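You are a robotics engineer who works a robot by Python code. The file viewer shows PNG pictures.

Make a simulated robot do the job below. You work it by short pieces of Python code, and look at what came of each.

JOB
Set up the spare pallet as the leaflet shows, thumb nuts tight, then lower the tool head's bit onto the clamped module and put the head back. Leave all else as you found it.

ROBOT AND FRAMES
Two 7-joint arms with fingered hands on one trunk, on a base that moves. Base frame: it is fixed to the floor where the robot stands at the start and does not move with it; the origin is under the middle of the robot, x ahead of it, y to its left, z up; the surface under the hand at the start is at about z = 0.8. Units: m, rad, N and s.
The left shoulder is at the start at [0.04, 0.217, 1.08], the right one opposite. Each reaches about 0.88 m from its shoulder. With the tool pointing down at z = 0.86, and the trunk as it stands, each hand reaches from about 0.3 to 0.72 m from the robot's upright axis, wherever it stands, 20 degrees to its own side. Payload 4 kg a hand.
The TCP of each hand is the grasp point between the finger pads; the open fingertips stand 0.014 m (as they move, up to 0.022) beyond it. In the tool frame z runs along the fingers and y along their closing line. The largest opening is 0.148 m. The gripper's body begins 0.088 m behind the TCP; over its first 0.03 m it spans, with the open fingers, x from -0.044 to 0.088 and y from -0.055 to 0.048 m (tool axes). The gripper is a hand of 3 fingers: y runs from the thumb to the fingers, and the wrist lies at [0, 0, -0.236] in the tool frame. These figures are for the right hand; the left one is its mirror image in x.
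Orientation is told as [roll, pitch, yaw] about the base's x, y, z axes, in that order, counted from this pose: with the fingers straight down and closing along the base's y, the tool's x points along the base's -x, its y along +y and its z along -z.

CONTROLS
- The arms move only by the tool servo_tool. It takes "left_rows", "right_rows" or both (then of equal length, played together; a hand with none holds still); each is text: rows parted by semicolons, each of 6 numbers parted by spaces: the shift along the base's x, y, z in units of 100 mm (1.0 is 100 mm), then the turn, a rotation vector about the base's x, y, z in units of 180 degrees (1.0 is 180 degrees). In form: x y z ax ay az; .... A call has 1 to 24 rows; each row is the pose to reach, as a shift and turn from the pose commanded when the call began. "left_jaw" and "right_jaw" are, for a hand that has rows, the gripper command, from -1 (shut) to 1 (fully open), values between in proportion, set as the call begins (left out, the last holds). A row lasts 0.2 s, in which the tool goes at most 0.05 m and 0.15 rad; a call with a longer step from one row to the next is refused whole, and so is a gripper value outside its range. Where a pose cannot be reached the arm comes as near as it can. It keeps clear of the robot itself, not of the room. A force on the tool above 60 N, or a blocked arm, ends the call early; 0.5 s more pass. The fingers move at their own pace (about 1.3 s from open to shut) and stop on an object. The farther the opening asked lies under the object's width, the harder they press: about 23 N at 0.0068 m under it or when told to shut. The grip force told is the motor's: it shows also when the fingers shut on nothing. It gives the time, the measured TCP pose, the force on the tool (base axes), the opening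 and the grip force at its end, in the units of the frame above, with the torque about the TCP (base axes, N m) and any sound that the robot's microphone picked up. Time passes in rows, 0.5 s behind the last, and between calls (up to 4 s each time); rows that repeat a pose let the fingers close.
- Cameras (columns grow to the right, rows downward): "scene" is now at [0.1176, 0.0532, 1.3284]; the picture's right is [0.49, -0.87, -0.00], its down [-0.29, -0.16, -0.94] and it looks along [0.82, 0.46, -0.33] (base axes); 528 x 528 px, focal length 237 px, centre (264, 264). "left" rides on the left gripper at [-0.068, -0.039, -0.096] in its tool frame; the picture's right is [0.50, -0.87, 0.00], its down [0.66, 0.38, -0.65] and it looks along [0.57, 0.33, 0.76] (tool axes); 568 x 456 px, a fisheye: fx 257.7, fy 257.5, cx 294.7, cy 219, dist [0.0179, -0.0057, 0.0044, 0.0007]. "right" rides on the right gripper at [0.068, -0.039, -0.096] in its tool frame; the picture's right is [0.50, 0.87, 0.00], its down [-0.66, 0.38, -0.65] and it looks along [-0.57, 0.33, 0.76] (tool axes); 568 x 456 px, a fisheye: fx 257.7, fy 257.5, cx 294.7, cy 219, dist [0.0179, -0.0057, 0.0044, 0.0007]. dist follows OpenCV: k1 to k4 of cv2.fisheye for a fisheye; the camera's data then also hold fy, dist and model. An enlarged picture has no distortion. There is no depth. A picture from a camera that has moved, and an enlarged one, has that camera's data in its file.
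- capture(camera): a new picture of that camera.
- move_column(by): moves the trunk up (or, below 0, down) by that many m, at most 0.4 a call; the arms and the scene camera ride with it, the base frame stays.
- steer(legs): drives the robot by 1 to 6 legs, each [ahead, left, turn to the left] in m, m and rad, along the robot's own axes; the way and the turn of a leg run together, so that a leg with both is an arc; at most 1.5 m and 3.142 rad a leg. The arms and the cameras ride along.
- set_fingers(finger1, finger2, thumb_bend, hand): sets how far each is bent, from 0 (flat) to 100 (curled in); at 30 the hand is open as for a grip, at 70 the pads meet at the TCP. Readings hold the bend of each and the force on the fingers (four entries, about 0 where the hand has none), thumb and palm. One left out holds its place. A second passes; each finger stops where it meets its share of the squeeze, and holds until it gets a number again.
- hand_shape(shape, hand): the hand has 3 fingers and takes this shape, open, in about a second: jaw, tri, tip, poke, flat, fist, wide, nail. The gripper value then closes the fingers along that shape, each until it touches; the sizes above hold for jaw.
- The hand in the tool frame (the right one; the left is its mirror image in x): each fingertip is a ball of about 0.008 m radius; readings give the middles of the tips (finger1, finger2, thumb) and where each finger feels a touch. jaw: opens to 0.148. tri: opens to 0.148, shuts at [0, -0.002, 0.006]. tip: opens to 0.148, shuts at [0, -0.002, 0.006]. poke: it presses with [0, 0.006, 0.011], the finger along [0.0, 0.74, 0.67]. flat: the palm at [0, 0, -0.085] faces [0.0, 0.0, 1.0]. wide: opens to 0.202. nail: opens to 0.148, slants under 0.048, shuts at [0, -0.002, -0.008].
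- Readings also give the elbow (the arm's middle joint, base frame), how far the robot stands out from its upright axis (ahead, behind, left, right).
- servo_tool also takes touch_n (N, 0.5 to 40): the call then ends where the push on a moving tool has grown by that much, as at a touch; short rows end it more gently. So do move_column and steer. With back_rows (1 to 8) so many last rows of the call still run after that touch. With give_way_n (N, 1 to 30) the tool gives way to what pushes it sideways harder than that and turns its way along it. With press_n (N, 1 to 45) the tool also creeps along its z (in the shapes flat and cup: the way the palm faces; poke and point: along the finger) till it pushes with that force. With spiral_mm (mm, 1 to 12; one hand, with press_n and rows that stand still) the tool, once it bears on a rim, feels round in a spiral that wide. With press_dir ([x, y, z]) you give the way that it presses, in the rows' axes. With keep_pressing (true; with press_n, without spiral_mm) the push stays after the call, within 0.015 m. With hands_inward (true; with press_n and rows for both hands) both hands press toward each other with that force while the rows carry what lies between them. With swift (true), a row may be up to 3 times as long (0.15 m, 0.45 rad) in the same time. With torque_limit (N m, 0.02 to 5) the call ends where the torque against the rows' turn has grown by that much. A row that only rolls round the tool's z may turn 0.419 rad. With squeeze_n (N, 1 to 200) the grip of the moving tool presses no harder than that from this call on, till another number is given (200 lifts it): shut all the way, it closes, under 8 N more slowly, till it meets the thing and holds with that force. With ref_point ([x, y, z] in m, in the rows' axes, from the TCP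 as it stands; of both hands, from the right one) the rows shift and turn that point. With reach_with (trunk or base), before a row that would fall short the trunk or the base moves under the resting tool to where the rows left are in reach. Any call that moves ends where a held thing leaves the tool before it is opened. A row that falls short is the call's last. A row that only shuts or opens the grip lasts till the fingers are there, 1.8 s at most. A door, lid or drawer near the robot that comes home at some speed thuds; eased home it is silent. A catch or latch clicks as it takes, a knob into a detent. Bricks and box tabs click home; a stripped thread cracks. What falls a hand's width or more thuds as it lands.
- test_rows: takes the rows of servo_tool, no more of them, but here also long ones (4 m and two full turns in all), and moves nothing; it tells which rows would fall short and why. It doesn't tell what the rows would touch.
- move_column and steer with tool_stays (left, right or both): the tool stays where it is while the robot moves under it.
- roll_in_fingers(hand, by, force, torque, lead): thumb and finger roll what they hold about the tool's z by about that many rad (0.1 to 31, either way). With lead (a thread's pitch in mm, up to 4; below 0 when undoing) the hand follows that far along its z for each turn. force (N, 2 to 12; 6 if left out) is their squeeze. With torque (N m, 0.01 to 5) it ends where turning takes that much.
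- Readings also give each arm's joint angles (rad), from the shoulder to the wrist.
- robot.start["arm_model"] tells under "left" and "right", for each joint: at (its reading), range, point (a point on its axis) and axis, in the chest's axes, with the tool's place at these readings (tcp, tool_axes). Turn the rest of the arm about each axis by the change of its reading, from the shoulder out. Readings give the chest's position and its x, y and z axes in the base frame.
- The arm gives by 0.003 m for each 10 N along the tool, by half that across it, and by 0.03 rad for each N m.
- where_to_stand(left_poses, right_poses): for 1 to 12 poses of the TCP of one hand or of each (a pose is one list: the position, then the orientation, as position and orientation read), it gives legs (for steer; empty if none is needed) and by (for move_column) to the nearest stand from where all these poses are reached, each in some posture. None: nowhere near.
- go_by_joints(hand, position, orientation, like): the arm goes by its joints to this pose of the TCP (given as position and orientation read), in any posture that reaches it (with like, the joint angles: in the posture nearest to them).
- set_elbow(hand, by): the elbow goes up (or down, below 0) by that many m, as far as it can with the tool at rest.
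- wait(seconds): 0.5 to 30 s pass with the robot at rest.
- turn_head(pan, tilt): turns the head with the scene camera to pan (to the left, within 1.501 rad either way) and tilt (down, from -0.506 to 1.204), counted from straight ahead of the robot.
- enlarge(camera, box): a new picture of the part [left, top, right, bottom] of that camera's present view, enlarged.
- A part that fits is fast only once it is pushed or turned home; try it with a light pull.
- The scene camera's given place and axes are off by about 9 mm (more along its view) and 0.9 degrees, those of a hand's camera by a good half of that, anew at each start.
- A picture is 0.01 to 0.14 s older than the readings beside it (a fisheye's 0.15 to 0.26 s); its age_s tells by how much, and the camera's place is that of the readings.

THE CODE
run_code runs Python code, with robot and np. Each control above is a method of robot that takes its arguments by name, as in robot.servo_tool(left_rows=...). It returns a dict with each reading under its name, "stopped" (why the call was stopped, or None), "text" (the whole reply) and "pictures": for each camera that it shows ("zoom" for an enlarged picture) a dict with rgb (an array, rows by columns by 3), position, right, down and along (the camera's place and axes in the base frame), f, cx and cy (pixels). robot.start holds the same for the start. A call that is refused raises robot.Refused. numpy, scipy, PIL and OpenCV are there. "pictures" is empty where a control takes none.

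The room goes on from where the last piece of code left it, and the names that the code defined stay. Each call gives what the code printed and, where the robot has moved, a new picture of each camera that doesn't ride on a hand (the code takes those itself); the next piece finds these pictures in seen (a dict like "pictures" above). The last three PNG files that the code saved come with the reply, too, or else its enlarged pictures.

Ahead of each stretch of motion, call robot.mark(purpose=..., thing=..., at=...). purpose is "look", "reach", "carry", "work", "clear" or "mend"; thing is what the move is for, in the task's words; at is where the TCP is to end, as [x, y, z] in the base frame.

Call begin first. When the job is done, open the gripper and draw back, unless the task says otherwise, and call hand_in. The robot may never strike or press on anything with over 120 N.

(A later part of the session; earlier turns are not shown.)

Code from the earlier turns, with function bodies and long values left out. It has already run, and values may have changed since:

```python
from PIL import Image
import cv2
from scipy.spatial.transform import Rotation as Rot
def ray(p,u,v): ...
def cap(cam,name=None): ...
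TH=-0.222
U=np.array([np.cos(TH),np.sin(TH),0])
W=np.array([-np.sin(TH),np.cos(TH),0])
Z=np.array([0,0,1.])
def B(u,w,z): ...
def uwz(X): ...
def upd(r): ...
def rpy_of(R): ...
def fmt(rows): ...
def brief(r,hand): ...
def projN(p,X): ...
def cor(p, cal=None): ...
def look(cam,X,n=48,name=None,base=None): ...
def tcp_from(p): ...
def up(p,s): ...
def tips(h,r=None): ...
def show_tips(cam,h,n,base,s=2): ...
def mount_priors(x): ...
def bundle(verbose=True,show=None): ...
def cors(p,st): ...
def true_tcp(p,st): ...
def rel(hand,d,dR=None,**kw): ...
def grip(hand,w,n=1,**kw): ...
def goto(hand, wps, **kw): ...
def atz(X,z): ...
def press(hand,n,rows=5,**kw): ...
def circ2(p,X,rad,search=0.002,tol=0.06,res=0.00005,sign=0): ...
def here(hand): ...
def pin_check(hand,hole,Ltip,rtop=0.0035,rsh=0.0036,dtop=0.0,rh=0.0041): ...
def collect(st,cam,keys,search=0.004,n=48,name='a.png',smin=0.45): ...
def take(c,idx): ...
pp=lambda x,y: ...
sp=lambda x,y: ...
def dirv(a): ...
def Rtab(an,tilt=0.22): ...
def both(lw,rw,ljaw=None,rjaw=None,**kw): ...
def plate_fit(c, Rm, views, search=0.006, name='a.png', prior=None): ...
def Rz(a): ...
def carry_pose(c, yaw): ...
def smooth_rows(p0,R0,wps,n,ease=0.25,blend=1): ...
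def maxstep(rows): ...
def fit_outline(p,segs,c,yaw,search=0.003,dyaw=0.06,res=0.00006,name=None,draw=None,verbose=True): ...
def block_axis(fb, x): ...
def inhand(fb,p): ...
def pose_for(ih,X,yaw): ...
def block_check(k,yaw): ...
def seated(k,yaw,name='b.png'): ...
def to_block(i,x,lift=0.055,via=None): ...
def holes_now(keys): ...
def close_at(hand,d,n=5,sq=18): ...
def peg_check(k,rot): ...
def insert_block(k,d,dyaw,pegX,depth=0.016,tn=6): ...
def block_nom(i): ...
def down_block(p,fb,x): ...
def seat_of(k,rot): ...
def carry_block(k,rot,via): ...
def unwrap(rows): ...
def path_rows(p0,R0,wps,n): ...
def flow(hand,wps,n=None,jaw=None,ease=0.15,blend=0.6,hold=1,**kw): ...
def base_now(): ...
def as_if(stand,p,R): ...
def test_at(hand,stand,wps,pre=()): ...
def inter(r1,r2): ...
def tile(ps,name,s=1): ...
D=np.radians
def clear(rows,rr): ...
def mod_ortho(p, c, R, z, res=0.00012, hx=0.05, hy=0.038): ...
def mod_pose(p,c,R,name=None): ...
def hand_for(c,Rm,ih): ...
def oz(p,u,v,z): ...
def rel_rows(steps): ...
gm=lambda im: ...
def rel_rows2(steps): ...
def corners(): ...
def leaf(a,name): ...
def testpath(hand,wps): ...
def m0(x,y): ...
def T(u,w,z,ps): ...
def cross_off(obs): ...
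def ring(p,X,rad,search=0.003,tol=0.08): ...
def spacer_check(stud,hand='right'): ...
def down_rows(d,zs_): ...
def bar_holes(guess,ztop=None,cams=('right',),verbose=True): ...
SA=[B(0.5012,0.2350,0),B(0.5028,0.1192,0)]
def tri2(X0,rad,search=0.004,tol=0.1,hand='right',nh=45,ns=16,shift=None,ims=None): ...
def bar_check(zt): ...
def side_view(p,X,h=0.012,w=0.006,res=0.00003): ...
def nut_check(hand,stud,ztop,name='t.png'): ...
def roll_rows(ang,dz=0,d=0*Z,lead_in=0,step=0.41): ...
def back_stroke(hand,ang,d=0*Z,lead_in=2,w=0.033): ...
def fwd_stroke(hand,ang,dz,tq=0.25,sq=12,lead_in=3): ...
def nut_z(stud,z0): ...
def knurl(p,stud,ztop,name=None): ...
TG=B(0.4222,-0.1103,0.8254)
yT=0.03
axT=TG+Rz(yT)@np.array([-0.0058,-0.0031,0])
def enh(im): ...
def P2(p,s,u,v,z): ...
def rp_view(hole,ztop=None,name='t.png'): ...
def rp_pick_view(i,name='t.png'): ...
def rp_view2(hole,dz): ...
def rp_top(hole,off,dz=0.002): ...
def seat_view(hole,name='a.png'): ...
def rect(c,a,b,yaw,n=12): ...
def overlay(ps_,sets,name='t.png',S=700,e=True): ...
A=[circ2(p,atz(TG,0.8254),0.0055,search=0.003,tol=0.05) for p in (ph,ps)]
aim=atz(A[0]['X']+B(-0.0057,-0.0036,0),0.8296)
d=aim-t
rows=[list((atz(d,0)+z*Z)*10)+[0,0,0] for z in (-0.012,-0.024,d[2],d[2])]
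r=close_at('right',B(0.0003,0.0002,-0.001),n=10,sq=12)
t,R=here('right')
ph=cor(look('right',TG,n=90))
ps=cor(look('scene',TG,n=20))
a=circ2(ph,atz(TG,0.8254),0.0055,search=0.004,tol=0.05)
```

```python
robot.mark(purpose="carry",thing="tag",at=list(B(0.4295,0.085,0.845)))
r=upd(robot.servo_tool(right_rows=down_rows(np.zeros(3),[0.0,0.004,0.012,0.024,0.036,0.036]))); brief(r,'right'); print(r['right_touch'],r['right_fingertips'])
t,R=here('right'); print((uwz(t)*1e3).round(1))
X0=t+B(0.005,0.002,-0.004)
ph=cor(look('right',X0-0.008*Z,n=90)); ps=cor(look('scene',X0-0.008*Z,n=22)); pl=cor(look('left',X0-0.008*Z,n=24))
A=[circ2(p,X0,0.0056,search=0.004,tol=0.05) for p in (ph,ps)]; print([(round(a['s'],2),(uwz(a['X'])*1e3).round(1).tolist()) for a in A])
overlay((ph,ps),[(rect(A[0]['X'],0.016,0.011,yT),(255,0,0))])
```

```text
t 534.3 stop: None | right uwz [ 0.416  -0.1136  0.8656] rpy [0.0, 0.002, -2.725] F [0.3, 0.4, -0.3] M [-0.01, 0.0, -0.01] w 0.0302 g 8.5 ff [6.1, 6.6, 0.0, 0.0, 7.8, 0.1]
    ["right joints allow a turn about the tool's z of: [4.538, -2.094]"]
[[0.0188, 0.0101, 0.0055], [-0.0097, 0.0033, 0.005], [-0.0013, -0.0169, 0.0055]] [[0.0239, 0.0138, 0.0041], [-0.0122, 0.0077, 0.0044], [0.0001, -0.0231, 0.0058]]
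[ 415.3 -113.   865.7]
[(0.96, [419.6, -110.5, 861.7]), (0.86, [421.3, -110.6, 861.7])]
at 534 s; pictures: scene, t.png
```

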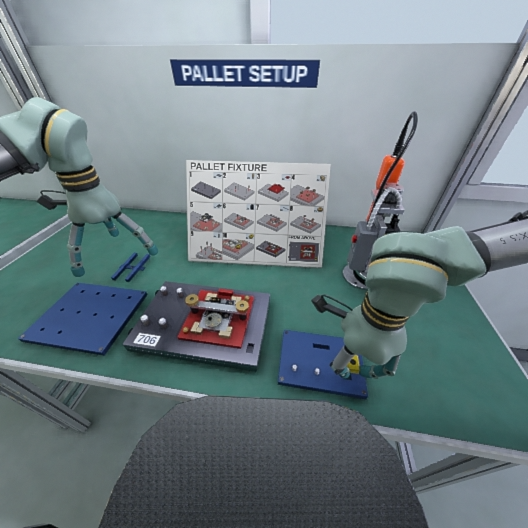

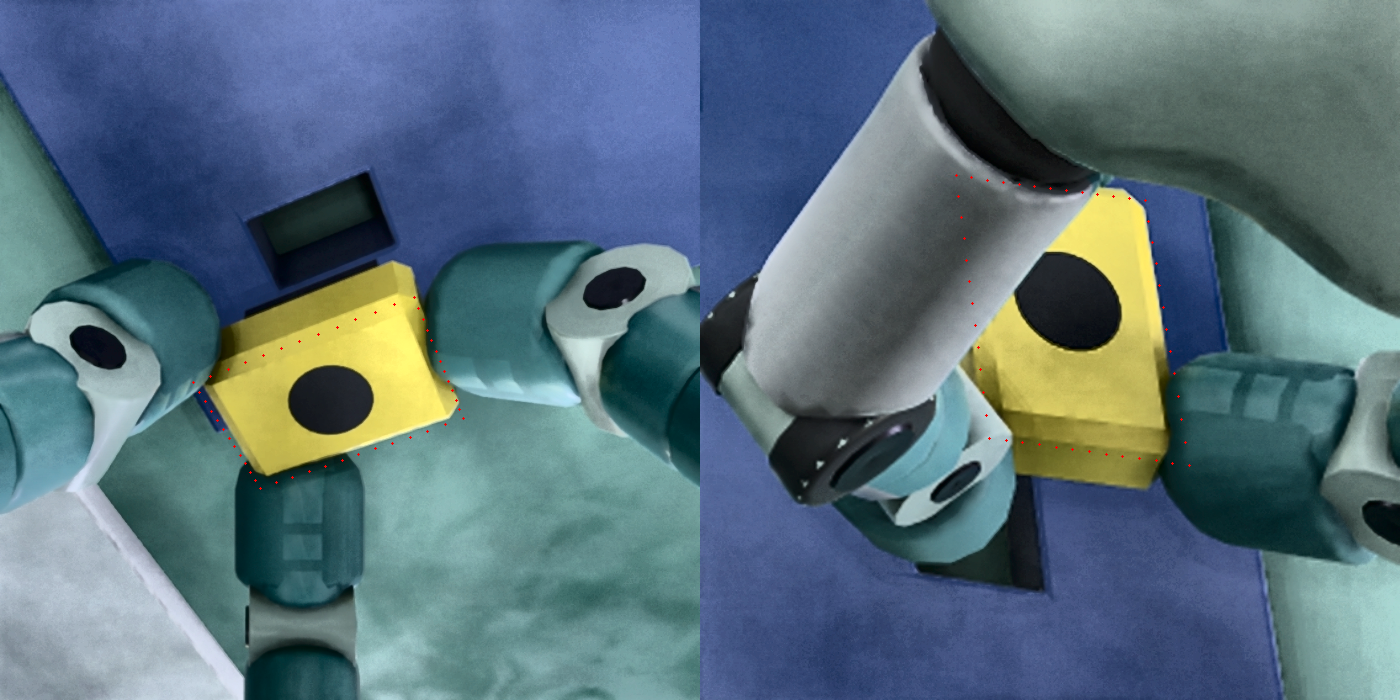

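```python
def segs_rect(a,b): return [((a,b),(-a,b)),((-a,b),(-a,-b)),((-a,-b),(a,-b)),((a,-b),(a,b))]
ph=cor(look('right',X0-0.004*Z,n=55)); ps=cor(look('scene',X0-0.004*Z,n=16))
Image.fromarray(np.hstack([enh(cv2.resize(ph['rgb'],(900,900))),enh(cv2.resize(ps['rgb'],(900,900)))])).save('t.png')
PK=B(0.4349,0.0881,0.8264)
pk=cor(look('scene',PK,n=14)); f=fit_outline(pk,segs_rect(0.0113,0.0072),PK,0.012,search=0.002,dyaw=0.04,name='a.png')
TGP=(ph,ps,t.copy(),R.copy())
```

```text
outline [435.53  89.45 826.4 ] yaw 0.0135 score 0.62
at 534 s; pictures: t.png, a.png
```

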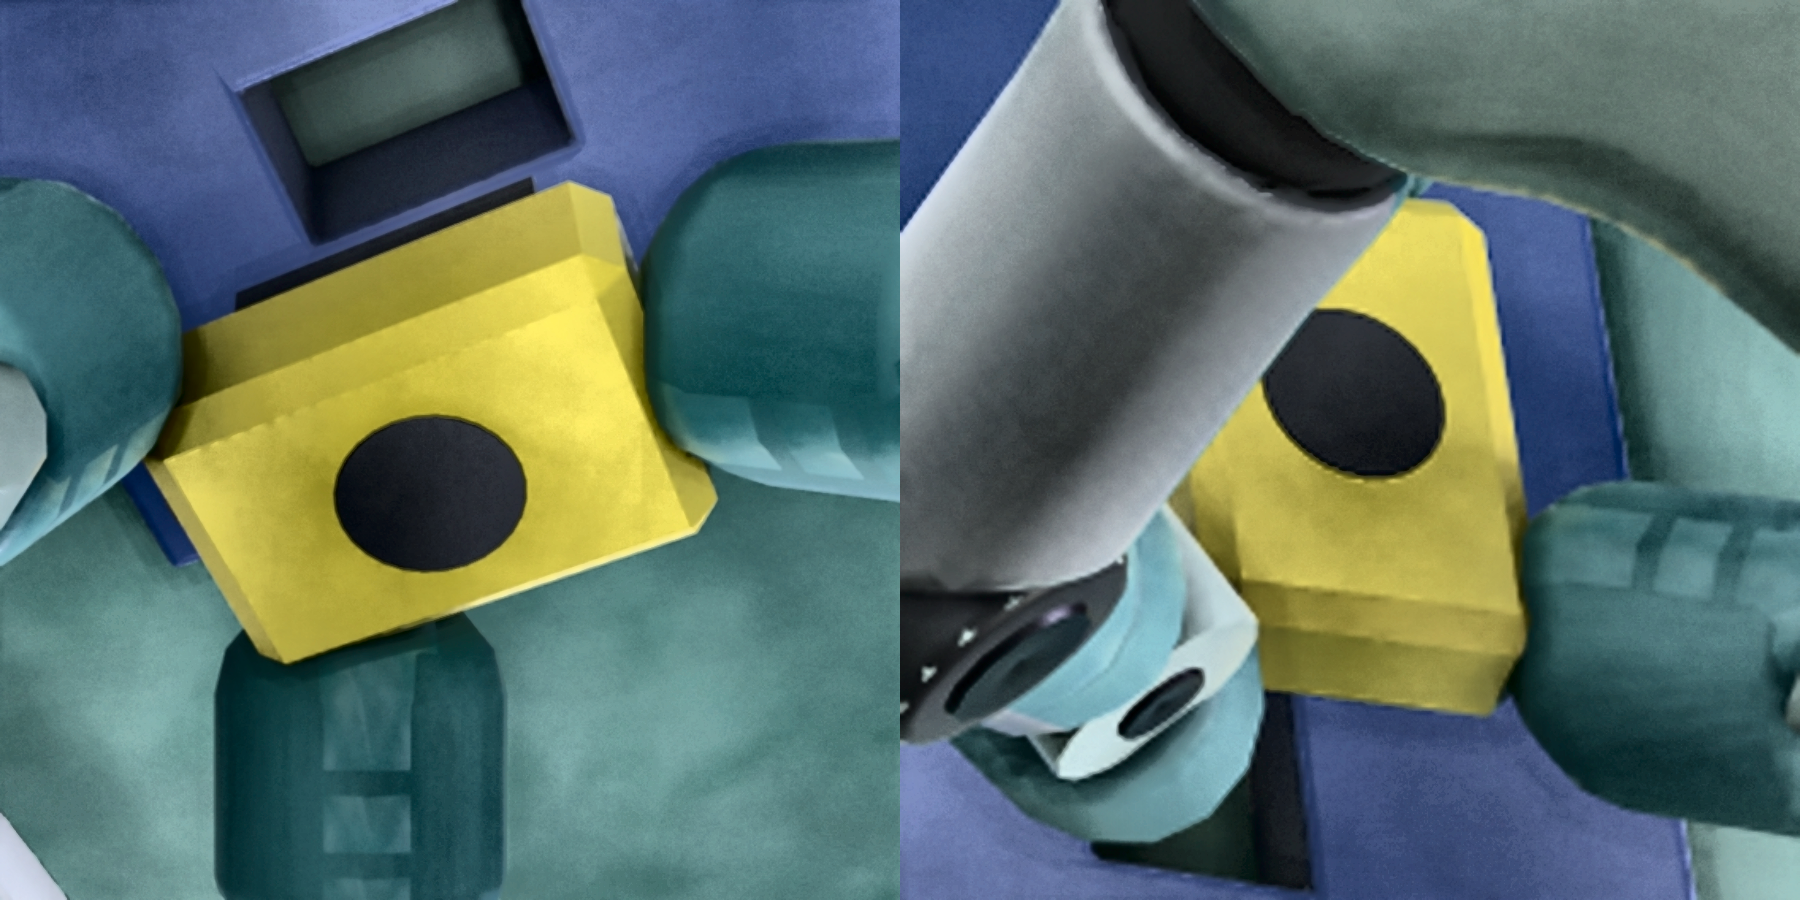

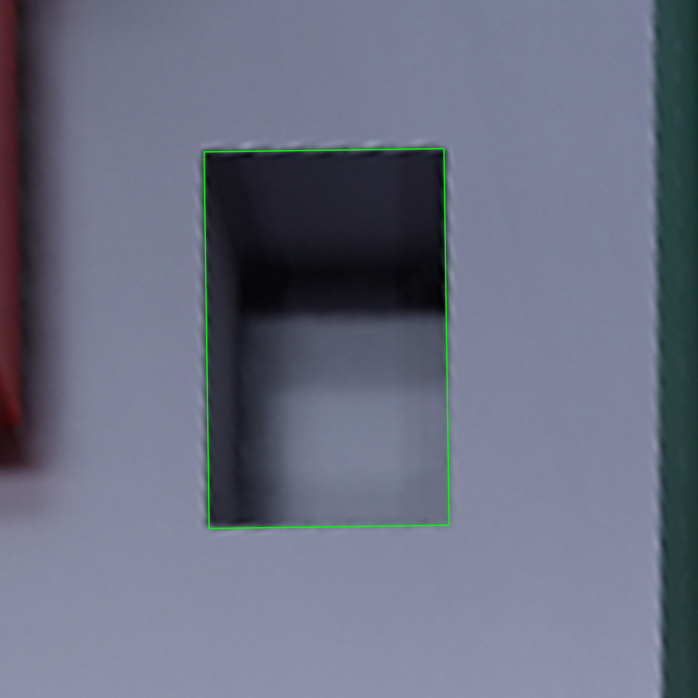

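```python
from scipy.optimize import least_squares
ph,ps,t,R=TGP; sh=ph['rgb'].shape[0]/900; ss=ps['rgb'].shape[0]/900
def tagpts(c,H,L,a=16.,b=11.):
    Hh=[((a-c,b,-H),(570,181)),((a,b-c,-H),(611,195)),((a-c,b,-c),(581,254)),((a,b-c,-c),(622,262)),((a-c,-b+c,0),(693,533)),((a,-b+c,-c),(717,498)),((-a+c,-b+c,0),(287,663)),((-a+c,b-c,0),(163,461)),((11,7,-H-L),(531,178)),((-11,7,-H-L),(236,294))]
    Ss=[((-a+c,b-c,0),(343,581)),((-a+c,-b+c,0),(610,611)),((-a,-b+c,-c),(621,648)),((-a,-b+c,-H),(595,713)),((a-c,-b+c,0),(550,203))]
    return Hh,Ss
Mb=np.stack([U,W,Z],1)
def res(x):
    Hh,Ss=tagpts(x[6],x[7],x[8]); Rr=Mb@Rot.from_rotvec(x[3:6]).as_matrix(); c=B(*(x[:3]/1e3))
    e1=projN(ph,np.array([c+Rr@np.array(q)/1e3 for q,_ in Hh]))/sh-np.array([q for _,q in Hh])
    e2=projN(ps,np.array([c+B(*(x[9:12]/1e3))+Rr@np.array(q)/1e3 for q,_ in Ss]))/ss-np.array([q for _,q in Ss])
    return np.r_[e1.ravel(),e2.ravel(),x[9:12]*1.5,(x[7]-12.9)*3]
o=least_squares(res,np.r_[420,-110.5,862,0,0,0,2.4,12.9,9,0,0,0]); x=o.x; print(x.round(3)); print(o.fun.round(1))
print('tag-tcp',(x[:3]-uwz(t)*1e3).round(1))
TAGX=x.copy()
```

```text
[ 419.766 -109.68   862.576   -0.058   -0.022    0.04     2.001   11.112   10.655    1.14    -0.014    0.593]
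[-3.1 -0.8 -2.   0.1 -2.6 -3.5  1.1  4.1 -0.6 -4.4  2.2  1.7 -0.1  3.8 -0.7 -0.7  3.  -1.6  3.8  1.5 -5.7 -1.6  9.7 -3.8 -2.5  2.9 -4.4 -1.3  2.9  4.1  1.7
 -0.   0.9 -5.4]
tag-tcp [ 4.4  3.3 -3.1]
at 534 s; pictures: none, as the robot has not moved
```

```python
t,R=here('right')
pl=cor(look('left',t+B(0.03,0,0.02),n=40)); ps=cor(look('scene',t+B(0.03,0,0.02),n=45))
e=dirv(D(6.7)); n_=dirv(D(96.7))
G=[t+e*rr+n_*0.010+Z*zz for rr in np.arange(0.02,0.1001,0.01) for zz in np.arange(-0.02,0.0601,0.01)]
overlay((pl,ps),[(G,(255,0,0)),([t+e*0.05+n_*0.01,t+e*0.07+n_*0.01+0.03*Z],(0,255,255))],S=900)
ph=cap('right','a.png')
```

```text
at 534 s; pictures: t.png, a.png
```

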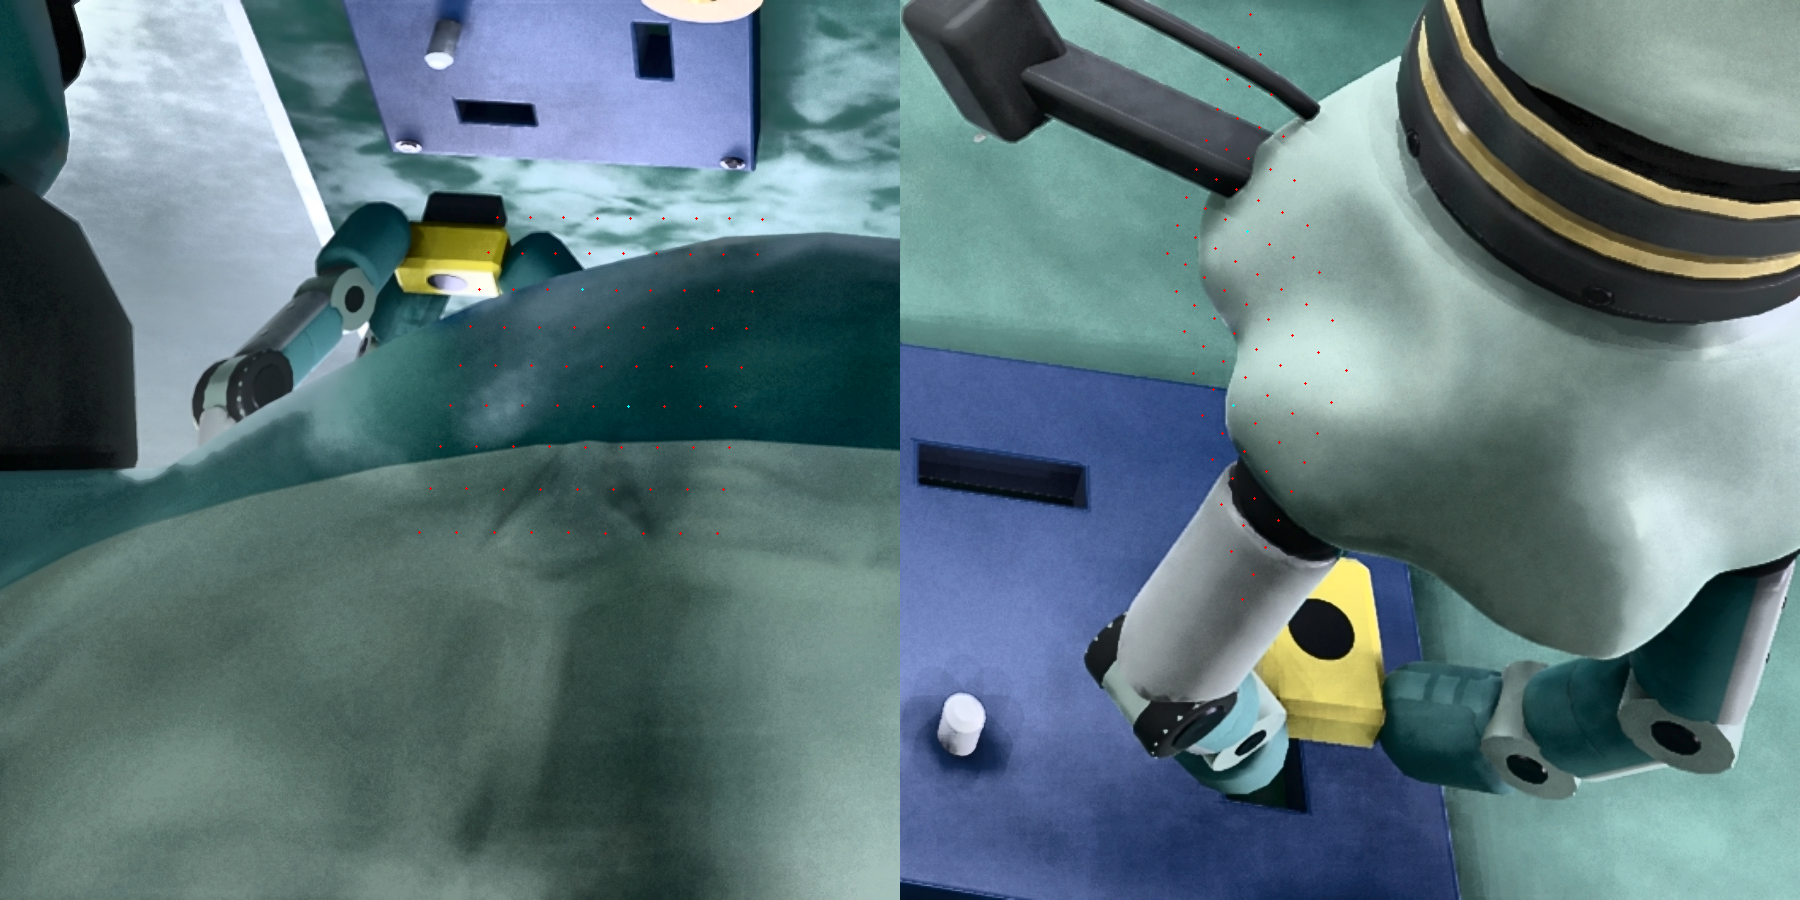

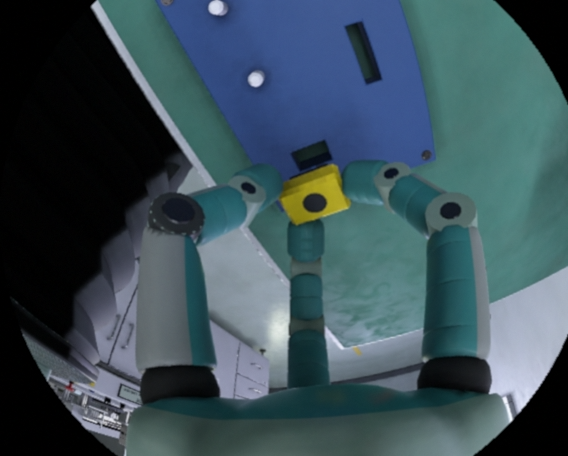

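```python
ph=cor(ph)
for off in (0.009,0.011):
  for nm,q in (('DIP',(391,173)),('PIP',(451,210)),('PIPout',(476,210)),('PIPlow',(455,192)),('prox',(490,300))):
    o_=ph['position']; v=ray(ph,*q); v=v[1] if isinstance(v,tuple) else v
    s=((t+n_*off-o_)@n_)/(v@n_); X=o_+s*v-t; print(off,nm,round(X@e*1e3,1),round(X[2]*1e3,1))
ps=cor(look('scene',atz(SA[1],0.875),n=14)); a=circ2(ps,atz(SA[1],0.8795),0.013,search=0.003,tol=0.05); print((uwz(a['X'])*1e3).round(1),a['s'])
```

```text
0.009 DIP 42.7 7.9
0.009 PIP 54.6 39.4
0.009 PIPout 61.7 43.7
0.009 PIPlow 59.5 32.7
0.009 prox 51.5 72.1
0.011 DIP 42.5 10.7
0.011 PIP 53.9 41.2
0.011 PIPout 60.8 45.4
0.011 PIPlow 58.7 34.7
0.011 prox 51.0 72.9
[503.2 120.6 879.5] 0.8262704610824585
at 534 s; pictures: 1864_zoom.png
```

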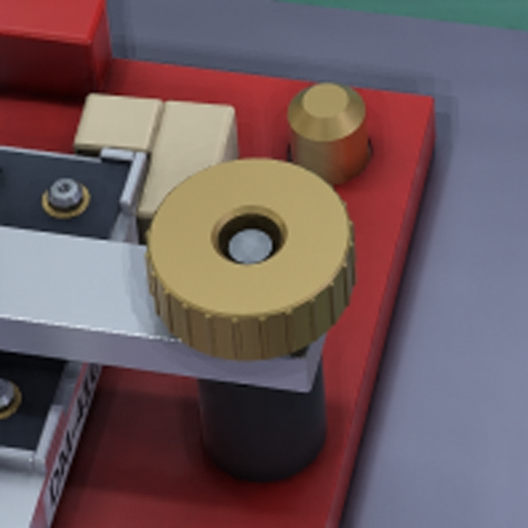

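```python
PK=B(0.4355,0.0893,0.8264)
t,R=here('right'); dR=Rot.from_rotvec(B(0.05,0.018,-0.026)).as_matrix(); R2=dR@R
c0=B(*(TAGX[:3]/1e3)); off=dR@(c0-t)
def tag_tcp(ztop): return atz(PK,ztop)-off
print((uwz(tag_tcp(0.857))*1e3).round(1))
r=flow('right',[(B(0.420,-0.05,0.876),R),(tag_tcp(0.874)+B(-0.002,-0.004,0),R2),(tag_tcp(0.8575),R2)],n=9,hold=3); print(r['right_touch'])
Xc=atz(PK,0.842)
ph=cor(look('right',Xc,n=70)); ps=cor(look('scene',Xc,n=22)); pl=cor(look('left',Xc,n=20))
overlay((ph,ps,pl),[(rect(PK,0.0113,0.0072,0.0135),(0,255,255))],S=660)
```

```text
[431.1  85.9 860.1]
t 536.8 stop: None | right uwz [0.4318 0.086  0.8581] rpy [-0.054, 0.017, -2.754] F [-0.2, -0.1, 0.0] M [0.02, -0.02, 0.0] w 0.0299 g 8.4 ff [6.0, 5.9, 0.1, 0.0, 7.8, 0.1]
    ["right joints allow a turn about the tool's z of: [4.363, -2.269]"]
   rows 9 cam-tcp [431.7  86.1 858.5] aim [431.1  85.9 860.6]
[[0.0192, 0.0098, 0.0042], [-0.0103, 0.0036, 0.0059], [-0.0014, -0.0167, 0.0059]]
at 537 s; pictures: scene, t.png
```

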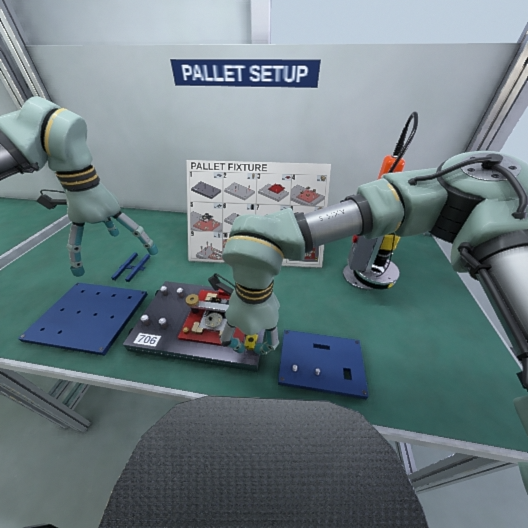

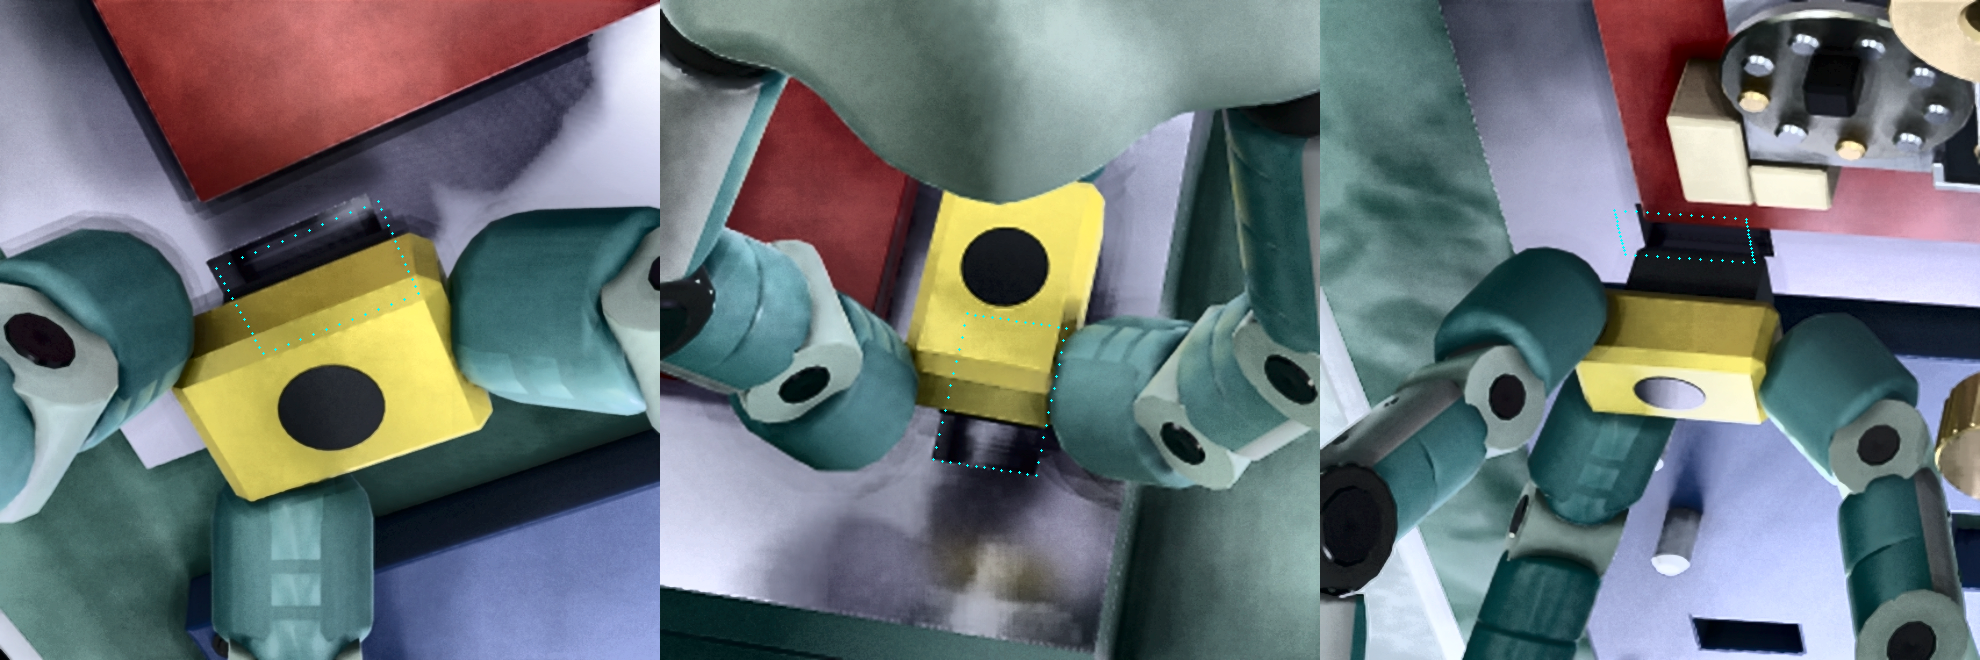

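```python
from scipy.ndimage import map_coordinates, gaussian_filter
def tag_edges(d):
    a,b,c,H,L=d; fa,fb=11.0,7.0
    E={}
    circ=[((5.6*np.cos(k),5.6*np.sin(k),0.1),(5.6*np.cos(k+0.3927),5.6*np.sin(k+0.3927),0.1)) for k in np.arange(16)*0.3927]
    E['right']=[((-7,b,-H),(a-c-.5,b,-H)),((-10,b,-c),(a-c-.5,b,-c)),((-2,-b,-c),(a-c-.5,-b,-c)),((-a,-b+c+.5,-c),(-a,b-c-1,-c)),((a-c,b,-c-.5),(a-c,b,-H+.5)),((a,b-c,-H+.3),(a,b-c,-H+4)),((a-c,b,-H),(a,b-c,-H)),((a,-b+c,-c),(a-c,-b,-c))]+circ
    E['scene']=[((-a,-b+c+.5,-H),(-a,b-c-1,-H)),((-a,-b+c+.5,-c),(-a,b-c-1,-c)),((-a+c,-b+c+.5,0),(-a+c,b-c-1,0)),((-5,-b,-c),(a-c-.5,-b,-c)),((-7,b,-c),(11,b,-c))]+circ
    E['left']=[((-10,b,-H),(a-c-.5,b,-H)),((-12,b,-c),(a-c-.5,b,-c)),((-a+c+.5,b-c,0),(a-c-.5,b-c,0)),((-a+c+.5,-b+c,0),(a-c-.5,-b+c,0)),((a,b-c,-H+.5),(a,b-c,-c-3)),((-fa,fb,-H-2),(-fa,fb,-H-L+2))]
    return E
def pocket_edges():
    a,b=11.3,7.2
    return dict(right=[((-10,b,0),(8,b,0)),((-a,b-.5,0),(-a,b-5,0)),((a,b-.5,0),(a,b-5,0))],scene=[((-a,-b+.5,0),(-a,b-.5,0)),((-a+.5,b,0),(-a+6,b,0)),((-a+.5,-b,0),(-a+6,-b,0))],left=[((a,-b+.5,0),(a,0,0)),((-a,-b+.5,0),(-a,b-1,0))])
def samp(E,step=0.7):
    P=[];Tn=[]
    for a,b in E:
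        a=np.array(a,float);b=np.array(b,float); n=3 if np.linalg.norm(b-a)<3 else (8 if np.linalg.norm(b-a)<11.5 else 20)
        for s in (np.arange(n)+.5)/n: P.append(a+(b-a)*s); Tn.append((b-a)/np.linalg.norm(b-a))
    return np.array(P),np.array(Tn)
def samp_like(E,E0):
    P=[]
    for (a,b),(a0,b0) in zip(E,E0):
        a=np.array(a,float);b=np.array(b,float); l=np.linalg.norm(np.array(b0,float)-a0); n=3 if l<3 else (8 if l<11.5 else 20)
        P+=[a+(b-a)*s for s in (np.arange(n)+.5)/n]
    return np.array(P)
def match(p,Xs,Ts,rad):
    g=p.setdefault('_g',[gaussian_filter(np.log(p['rgb'][...,k].astype(float)+10),1.0) for k in range(3)])
    q=projN(p,Xs); q2=projN(p,Xs+Ts*1e-4); tt=q2-q; tt/=np.linalg.norm(tt,axis=1)[:,None]; nn=np.c_[-tt[:,1],tt[:,0]]
    s=np.arange(-rad,rad+.01,0.25); prof=0
    for k in range(3):
        v=sum(map_coordinates(g[k],[(q[:,1:2]+tt[:,1:2]*j+nn[:,1:2]*s),(q[:,0:1]+tt[:,0:1]*j+nn[:,0:1]*s)],order=1,mode='nearest') for j in (-3,-1.5,0,1.5,3))
        prof=prof+np.gradient(v,axis=1)**2
    prof=np.sqrt(prof)*np.exp(-(s/(1.5*rad))**2); i=prof.argmax(1); return q+nn*s[i][:,None],nn
def tag_fit(pics,x0,offs0,d0=(16,11,2,11.5,10),name='t.png',free=True):
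    Rp=Mb@Rot.from_rotvec([0,0,0.0135]).as_matrix(); PE=pocket_edges(); E0=tag_edges(d0); cams=list(pics)
    x=np.r_[x0,d0,np.ravel([offs0[c] for c in cams])]; xi=x.copy()
    def world(x,k):
        c=cams[k]; o_=B(*(x[11+3*k:14+3*k]/1e3)); Rr=Mb@Rot.from_rotvec(x[3:6]).as_matrix()
        P=samp_like(tag_edges(x[6:11])[c],E0[c]); Tn=samp(E0[c])[1]; Q,Tq=samp(PE[c])
        return np.vstack([PK+B(*(x[:3]/1e3))+P@Rr.T/1e3,PK+Q@Rp.T/1e3])+o_,np.vstack([Tn@Rr.T,Tq@Rp.T])
    for rad in (9,7,5,4,3,3):
        Mt=[match(pics[c],*world(x,k),rad) for k,c in enumerate(cams)]
        def res(y): return np.r_[np.concatenate([((projN(pics[c],world(y,k)[0])-Mt[k][0])*Mt[k][1]).sum(1) for k,c in enumerate(cams)]),(y[6:11]-xi[6:11])*np.array([2,2,2,1,1])*(1 if free else 30),(y[11:]-xi[11:])*0.6]
        o=least_squares(res,x,loss='soft_l1',f_scale=0.7,x_scale=np.r_[1,1,1,.03,.03,.03,np.ones(len(x)-6)]); x=o.x
    Rr=Rot.from_rotvec(x[3:6]).as_matrix(); foot=x[:3]+Rr@[0,0,-x[9]-x[10]]
    print('top',x[:3].round(2),'rot',x[3:6].round(3),'dims',x[6:11].round(2),'foot',foot.round(2),'offs',x[11:].round(1),'med',np.median(np.abs(o.fun)).round(2))
    ims=[]
    for k,c in enumerate(cams):
        p=pics[c]; s=660/p['rgb'].shape[0]; im=enh(cv2.resize(p['rgb'],(660,660)))
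        for q in projN(p,world(x,k)[0])*s: cv2.circle(im,(int(q[0]+.5*s),int(q[1]+.5*s)),1,(255,0,0),-1)
        ims.append(im)
    Image.fromarray(np.hstack(ims)).save(name); return x
t,R=here('right')
x0=np.r_[uwz(t+off-PK)*1e3,0,0,0.0135]; print(x0)
PICS=dict(right=ph,scene=ps,left=pl)
xf=tag_fit(PICS,x0,dict(right=[-0.7,1.0,0],scene=[0,0.2,0],left=[3.3,0,-0.8]))
```

```text
[ 0.6236  0.2007 29.0455  0.      0.      0.0135]
top [ 1.77 -1.71 29.11] rot [ 0.015 -0.012 -0.001] dims [15.83 10.87  1.97 11.67 10.  ] foot [ 2.02 -1.39  7.44] offs [-0.8  1.7  0.3 -4.6 -0.9  8.9  3.6  1.4 -0.4] med 0.48
at 537 s; pictures: t.png
```

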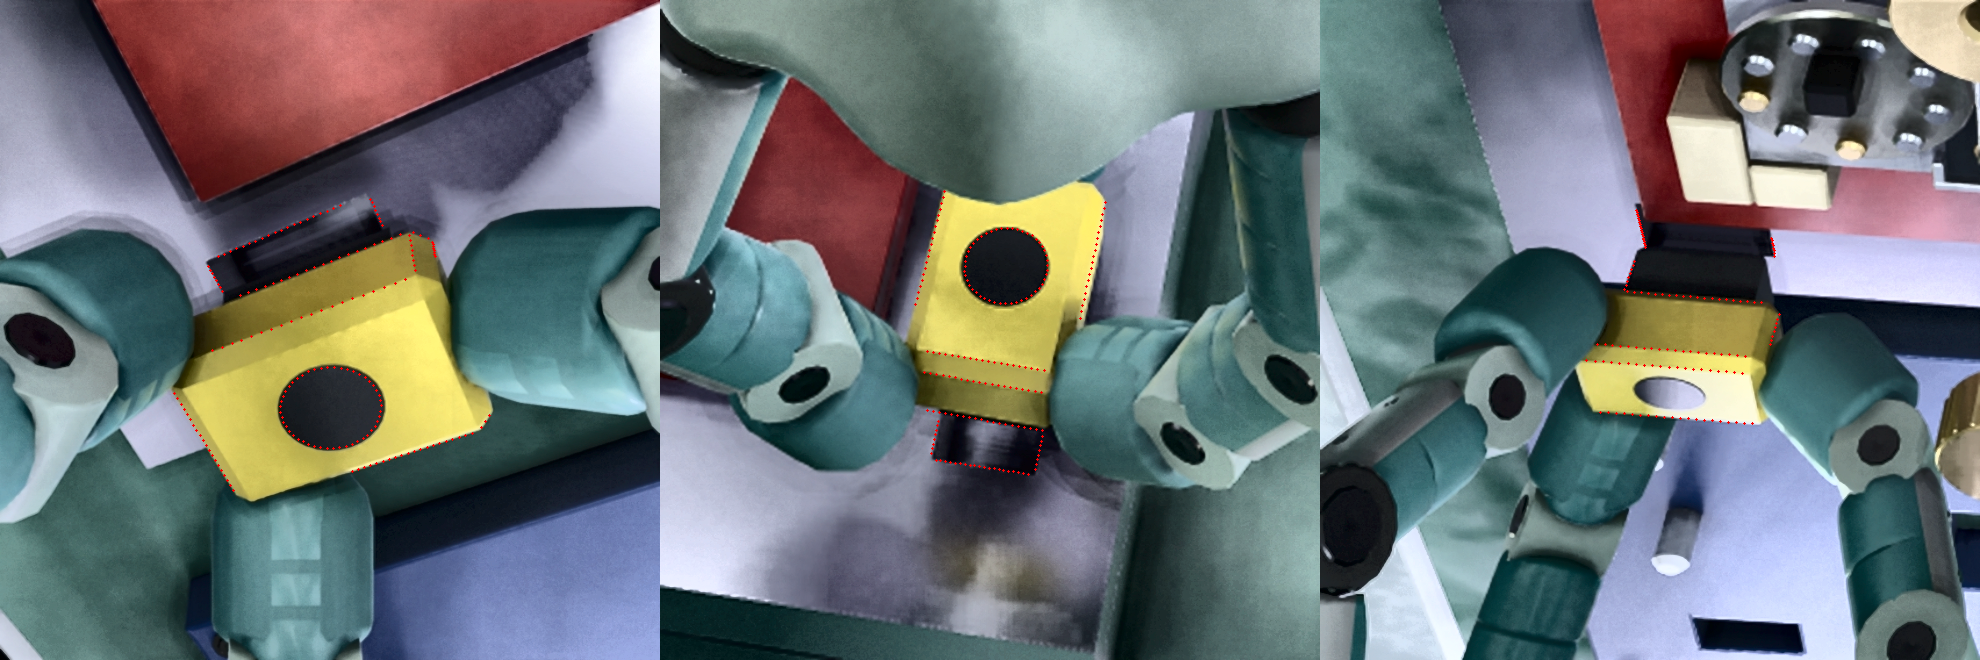

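```python
t,R=here('right'); foot=PK+B(0.00202,-0.00139,0.00744)
rv=B(-0.013,0.010,0.012); dR=Rot.from_rotvec(rv).as_matrix()
d=(PK+0.0028*Z+dR@(t-foot))-t; print((uwz(d)*1e3).round(2))
row=list(d*10)+list(rv/np.pi)
r=upd(robot.servo_tool(right_rows=fmt([row]*3))); brief(r,'right')
def tag_pics(z):
    Xc=atz(PK,z); return dict(right=cor(look('right',Xc,n=70)),scene=cor(look('scene',Xc,n=22)),left=cor(look('left',Xc,n=20)))
t2,R2=here('right'); print((uwz(t2-t)*1e3).round(2))
PICS=tag_pics(0.840)
xf2=tag_fit(PICS,np.r_[0,0,24.5,0,0,0.012],dict(right=xf[11:14],scene=xf[14:17],left=xf[17:20]),d0=tuple(xf[6:11]))
```

```text
[-1.75  1.64 -4.56]
t 537.7 stop: None | right uwz [0.4306 0.0863 0.854 ] rpy [-0.05, -0.001, -2.739] F [0.0, -0.2, -0.4] M [-0.01, -0.01, 0.0] w 0.0299 g 8.2 ff [6.0, 5.8, 0.0, 0.1, 7.8, 0.0]
    ["right joints allow a turn about the tool's z of: [4.363, -2.269]"]
[-1.77  0.73 -3.9 ]
top [-0.77 -0.33 24.7 ] rot [-0.002 -0.004  0.017] dims [15.43 10.54  1.95 11.34 10.  ] foot [-0.69 -0.37  3.37] offs [ 0.1  3.4  3.9 -8.2 -2.4 15.7  5.2  6.3  2.6] med 0.48
at 538 s; pictures: scene, t.png
```

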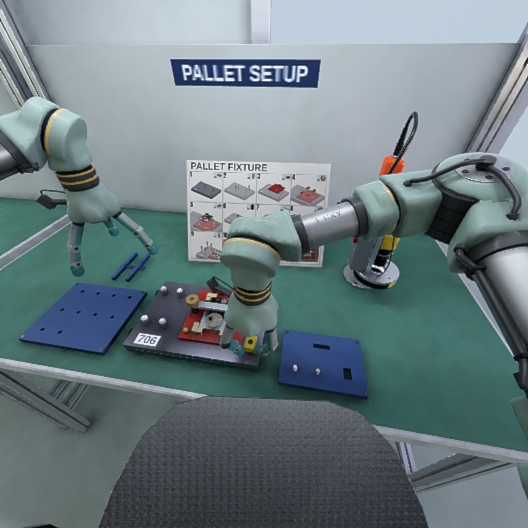

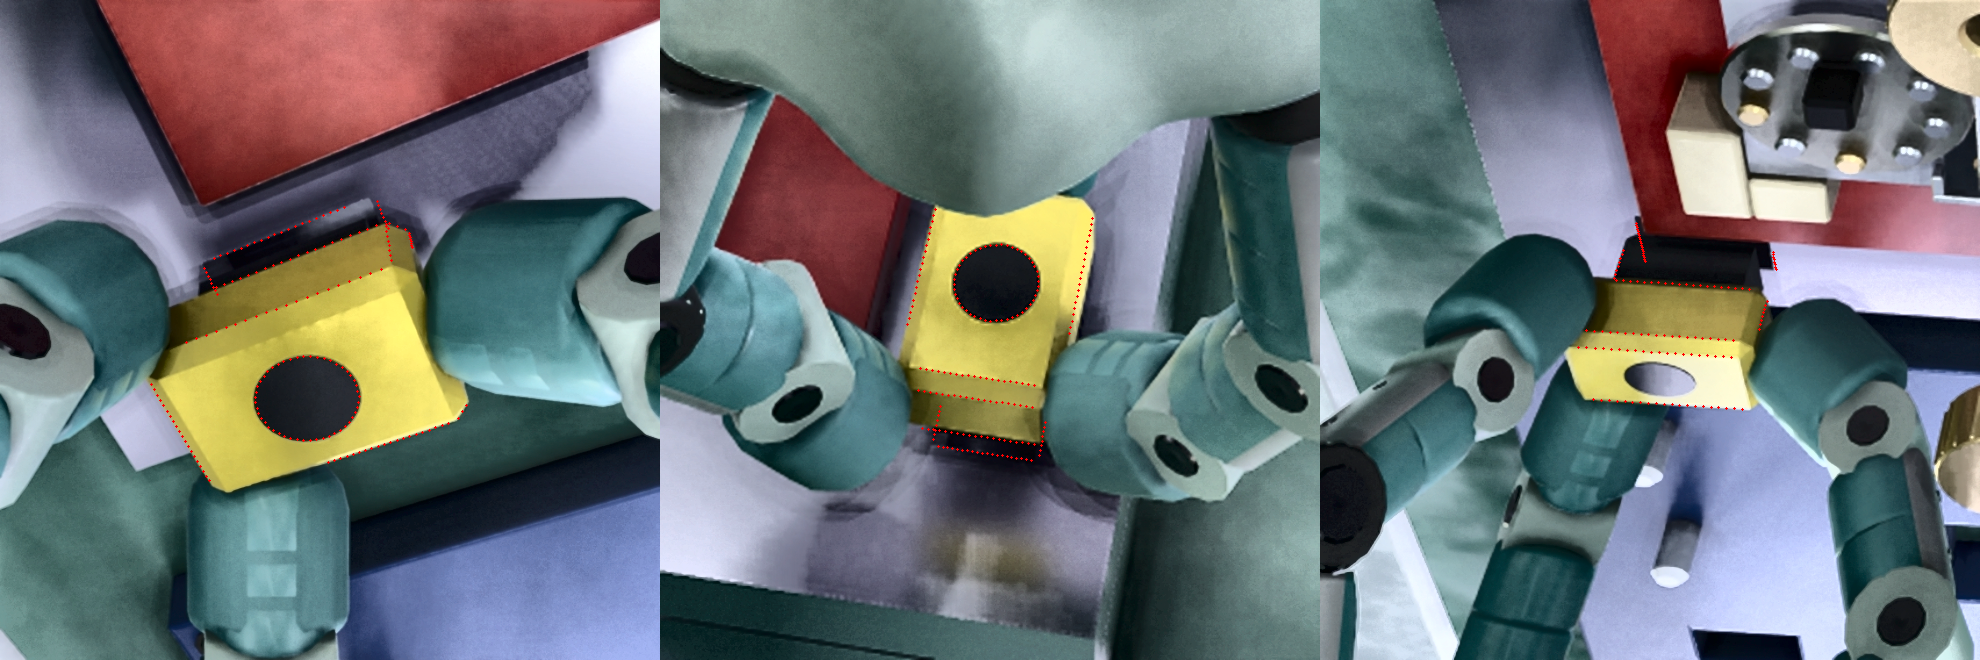

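```python
def pocket_edges():
    a,b=11.3,7.2
    return dict(right=[((-10,b,0),(8,b,0)),((-a,b-.3,0),(-a,b-3.5,0)),((a,b-.3,0),(a,b-3.2,0))],scene=[((-a,-b+.5,0),(-a,b-.5,0)),((-a+.2,b,0),(-a+2.5,b,0)),((-a+.2,-b,0),(-a+2.5,-b,0))],left=[((a,-b+.5,0),(a,-2,0)),((a-.3,-b,0),(a-2,-b,0)),((-a,b-6,0),(-a,b-1,0))])
xf2=tag_fit(PICS,np.r_[-0.3,-0.3,24.9,0,0,0.015],dict(right=[-0.8,1.7,0],scene=[0,0.2,0],left=[3.4,0,-0.8]),d0=(16,11,2,11.8,10),free=False)
p=cor(look('left',atz(PK,0.830),n=9)); g=(np.clip(p['rgb']/255.*2.2,0,1)**0.6*255).astype(np.uint8); im=cv2.resize(g,(900,900),interpolation=cv2.INTER_CUBIC); s=900/p['rgb'].shape[0]
o_=B(*(xf2[17:20]/1e3)); Rr=Mb@Rot.from_rotvec(xf2[3:6]).as_matrix()
Fb=np.array([PK+o_+B(*(xf2[:3]/1e3))+Rr@(np.r_[uwz(q)[:2],-0.0218]) for q in rect(np.zeros(3),0.011,0.007,0)])
for P,col in ((rect(PK+o_,0.0113,0.0072,0.0135),(0,255,255)),(Fb,(255,0,0))):
    for q in projN(p,P)*s: cv2.circle(im,(int(q[0]),int(q[1])),2,col,-1)
Image.fromarray(im).save('a.png')
```

```text
top [-0.46 -0.7  25.41] rot [ 0.01  -0.003  0.018] dims [15.97 10.99  2.   11.59 10.  ] foot [-0.4  -0.48  3.83] offs [-1.   1.4 -0.2 -2.6 -0.6  5.1  3.4  1.1 -0.9] med 0.5
at 538 s; pictures: t.png, a.png
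```

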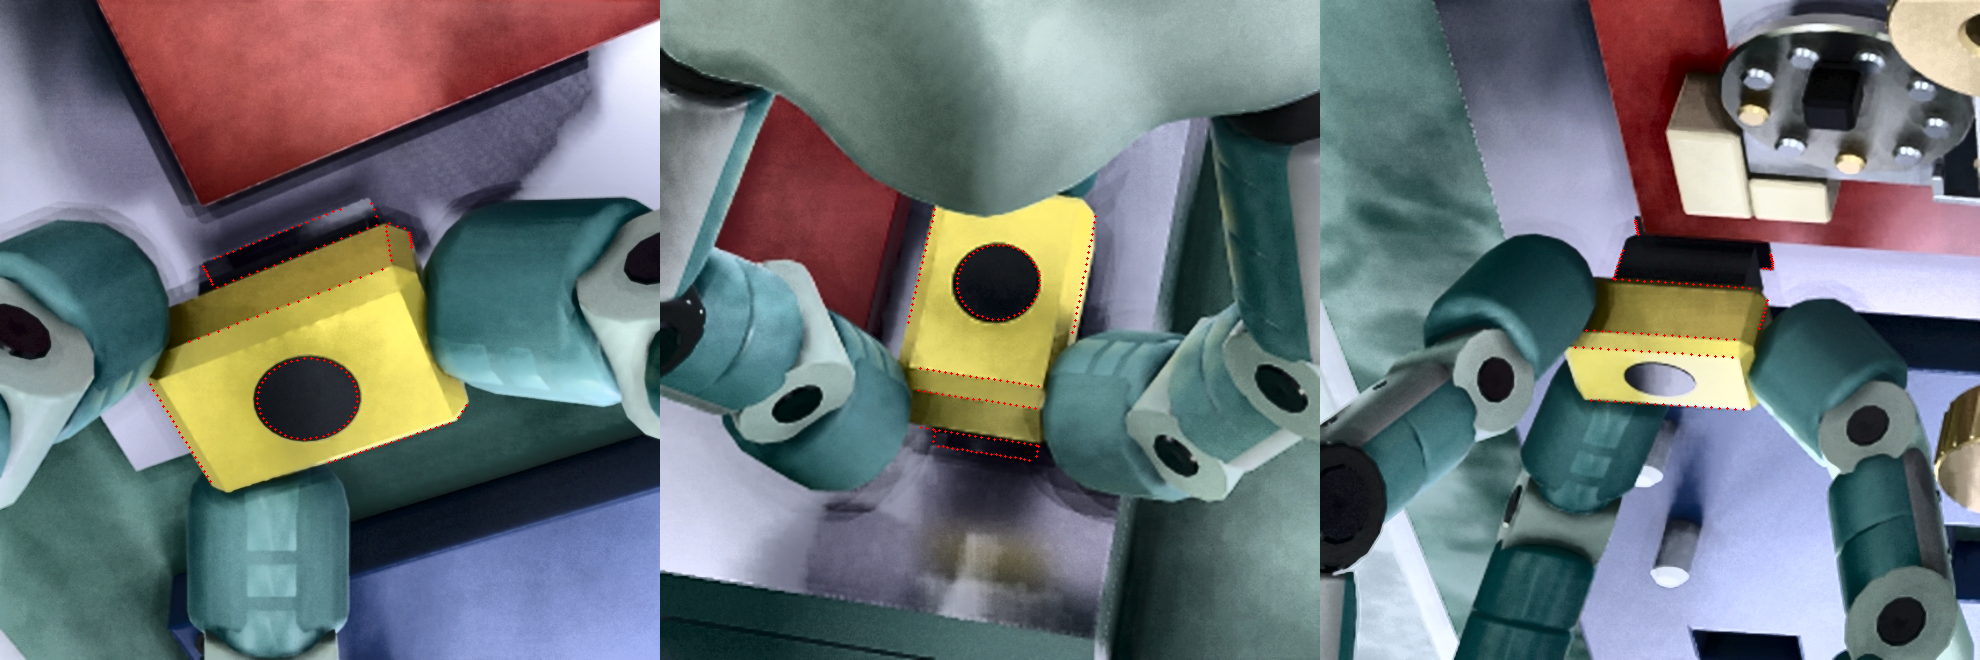

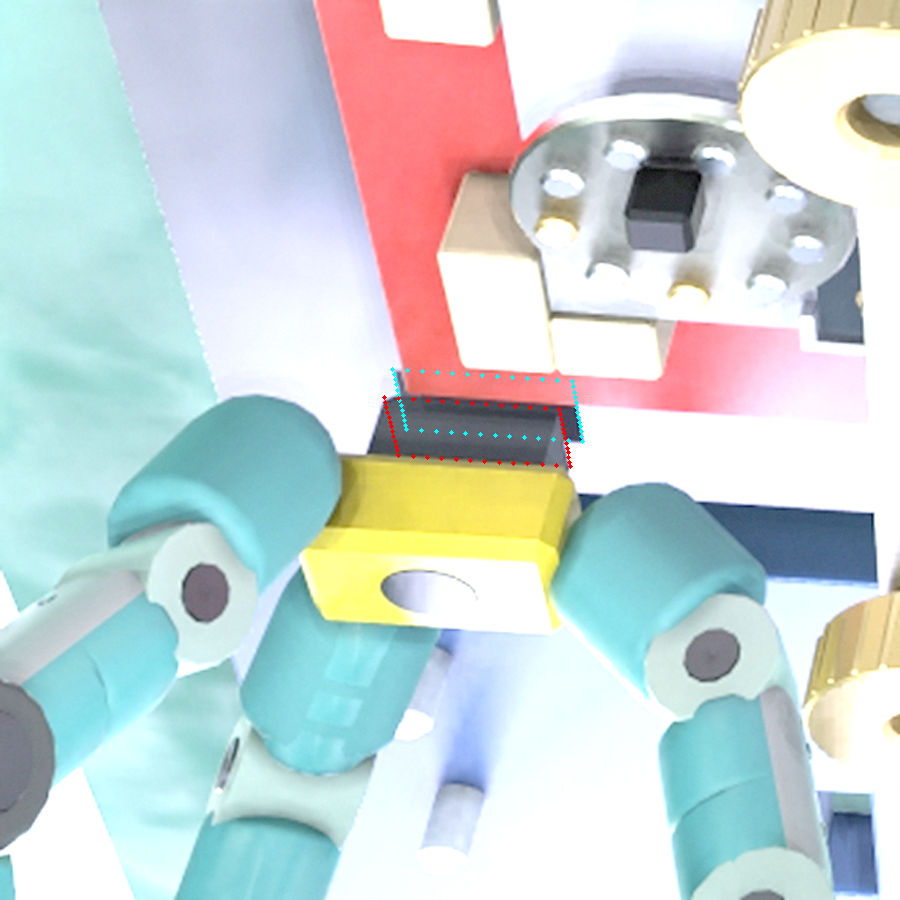

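```python
d=B(0.0004,0.00045,0)
r=upd(robot.servo_tool(right_rows=down_rows(d,[-0.001,-0.002,-0.004,-0.006,-0.008,-0.010,-0.012,-0.0135]),touch_n=4)); brief(r,'right'); print(r['right_touch'])
t3,R3=here('right'); print((uwz(t3-t2)*1e3).round(2),(uwz(t3)*1e3).round(1))
PICS=tag_pics(0.836)
overlay([PICS[k] for k in PICS],[],S=660)
```

```text
t 539.2 stop: stopped in row 5 (right hand): the force on the tool changed by as much as was asked; the commanded pose now lies on the row's line, as far along as the tool got | right uwz [0.4302 0.0864 0.8516] rpy [-0.05, 0.001, -2.741] F [-0.2, -0.2, 1.1] M [-0.01, 0.01, -0.02] w 0.0299 g 10.6 ff [7.9, 7.9, 0.1, 0.0, 10.4, 0.0]
    ["right joints allow a turn about the tool's z of: [4.363, -2.269]", "stopped in row 5 (right hand): the force on the tool changed by as much as was asked; the commanded pose now lies on the row's line, as far along as the tool got"]
[[0.0195, 0.0098, 0.0055], [-0.0113, 0.0024, 0.0052], [-0.0013, -0.0173, 0.0057]]
[-0.18  0.34 -3.16] [429.7  87.2 851.4]
at 539 s; pictures: scene, t.png
```

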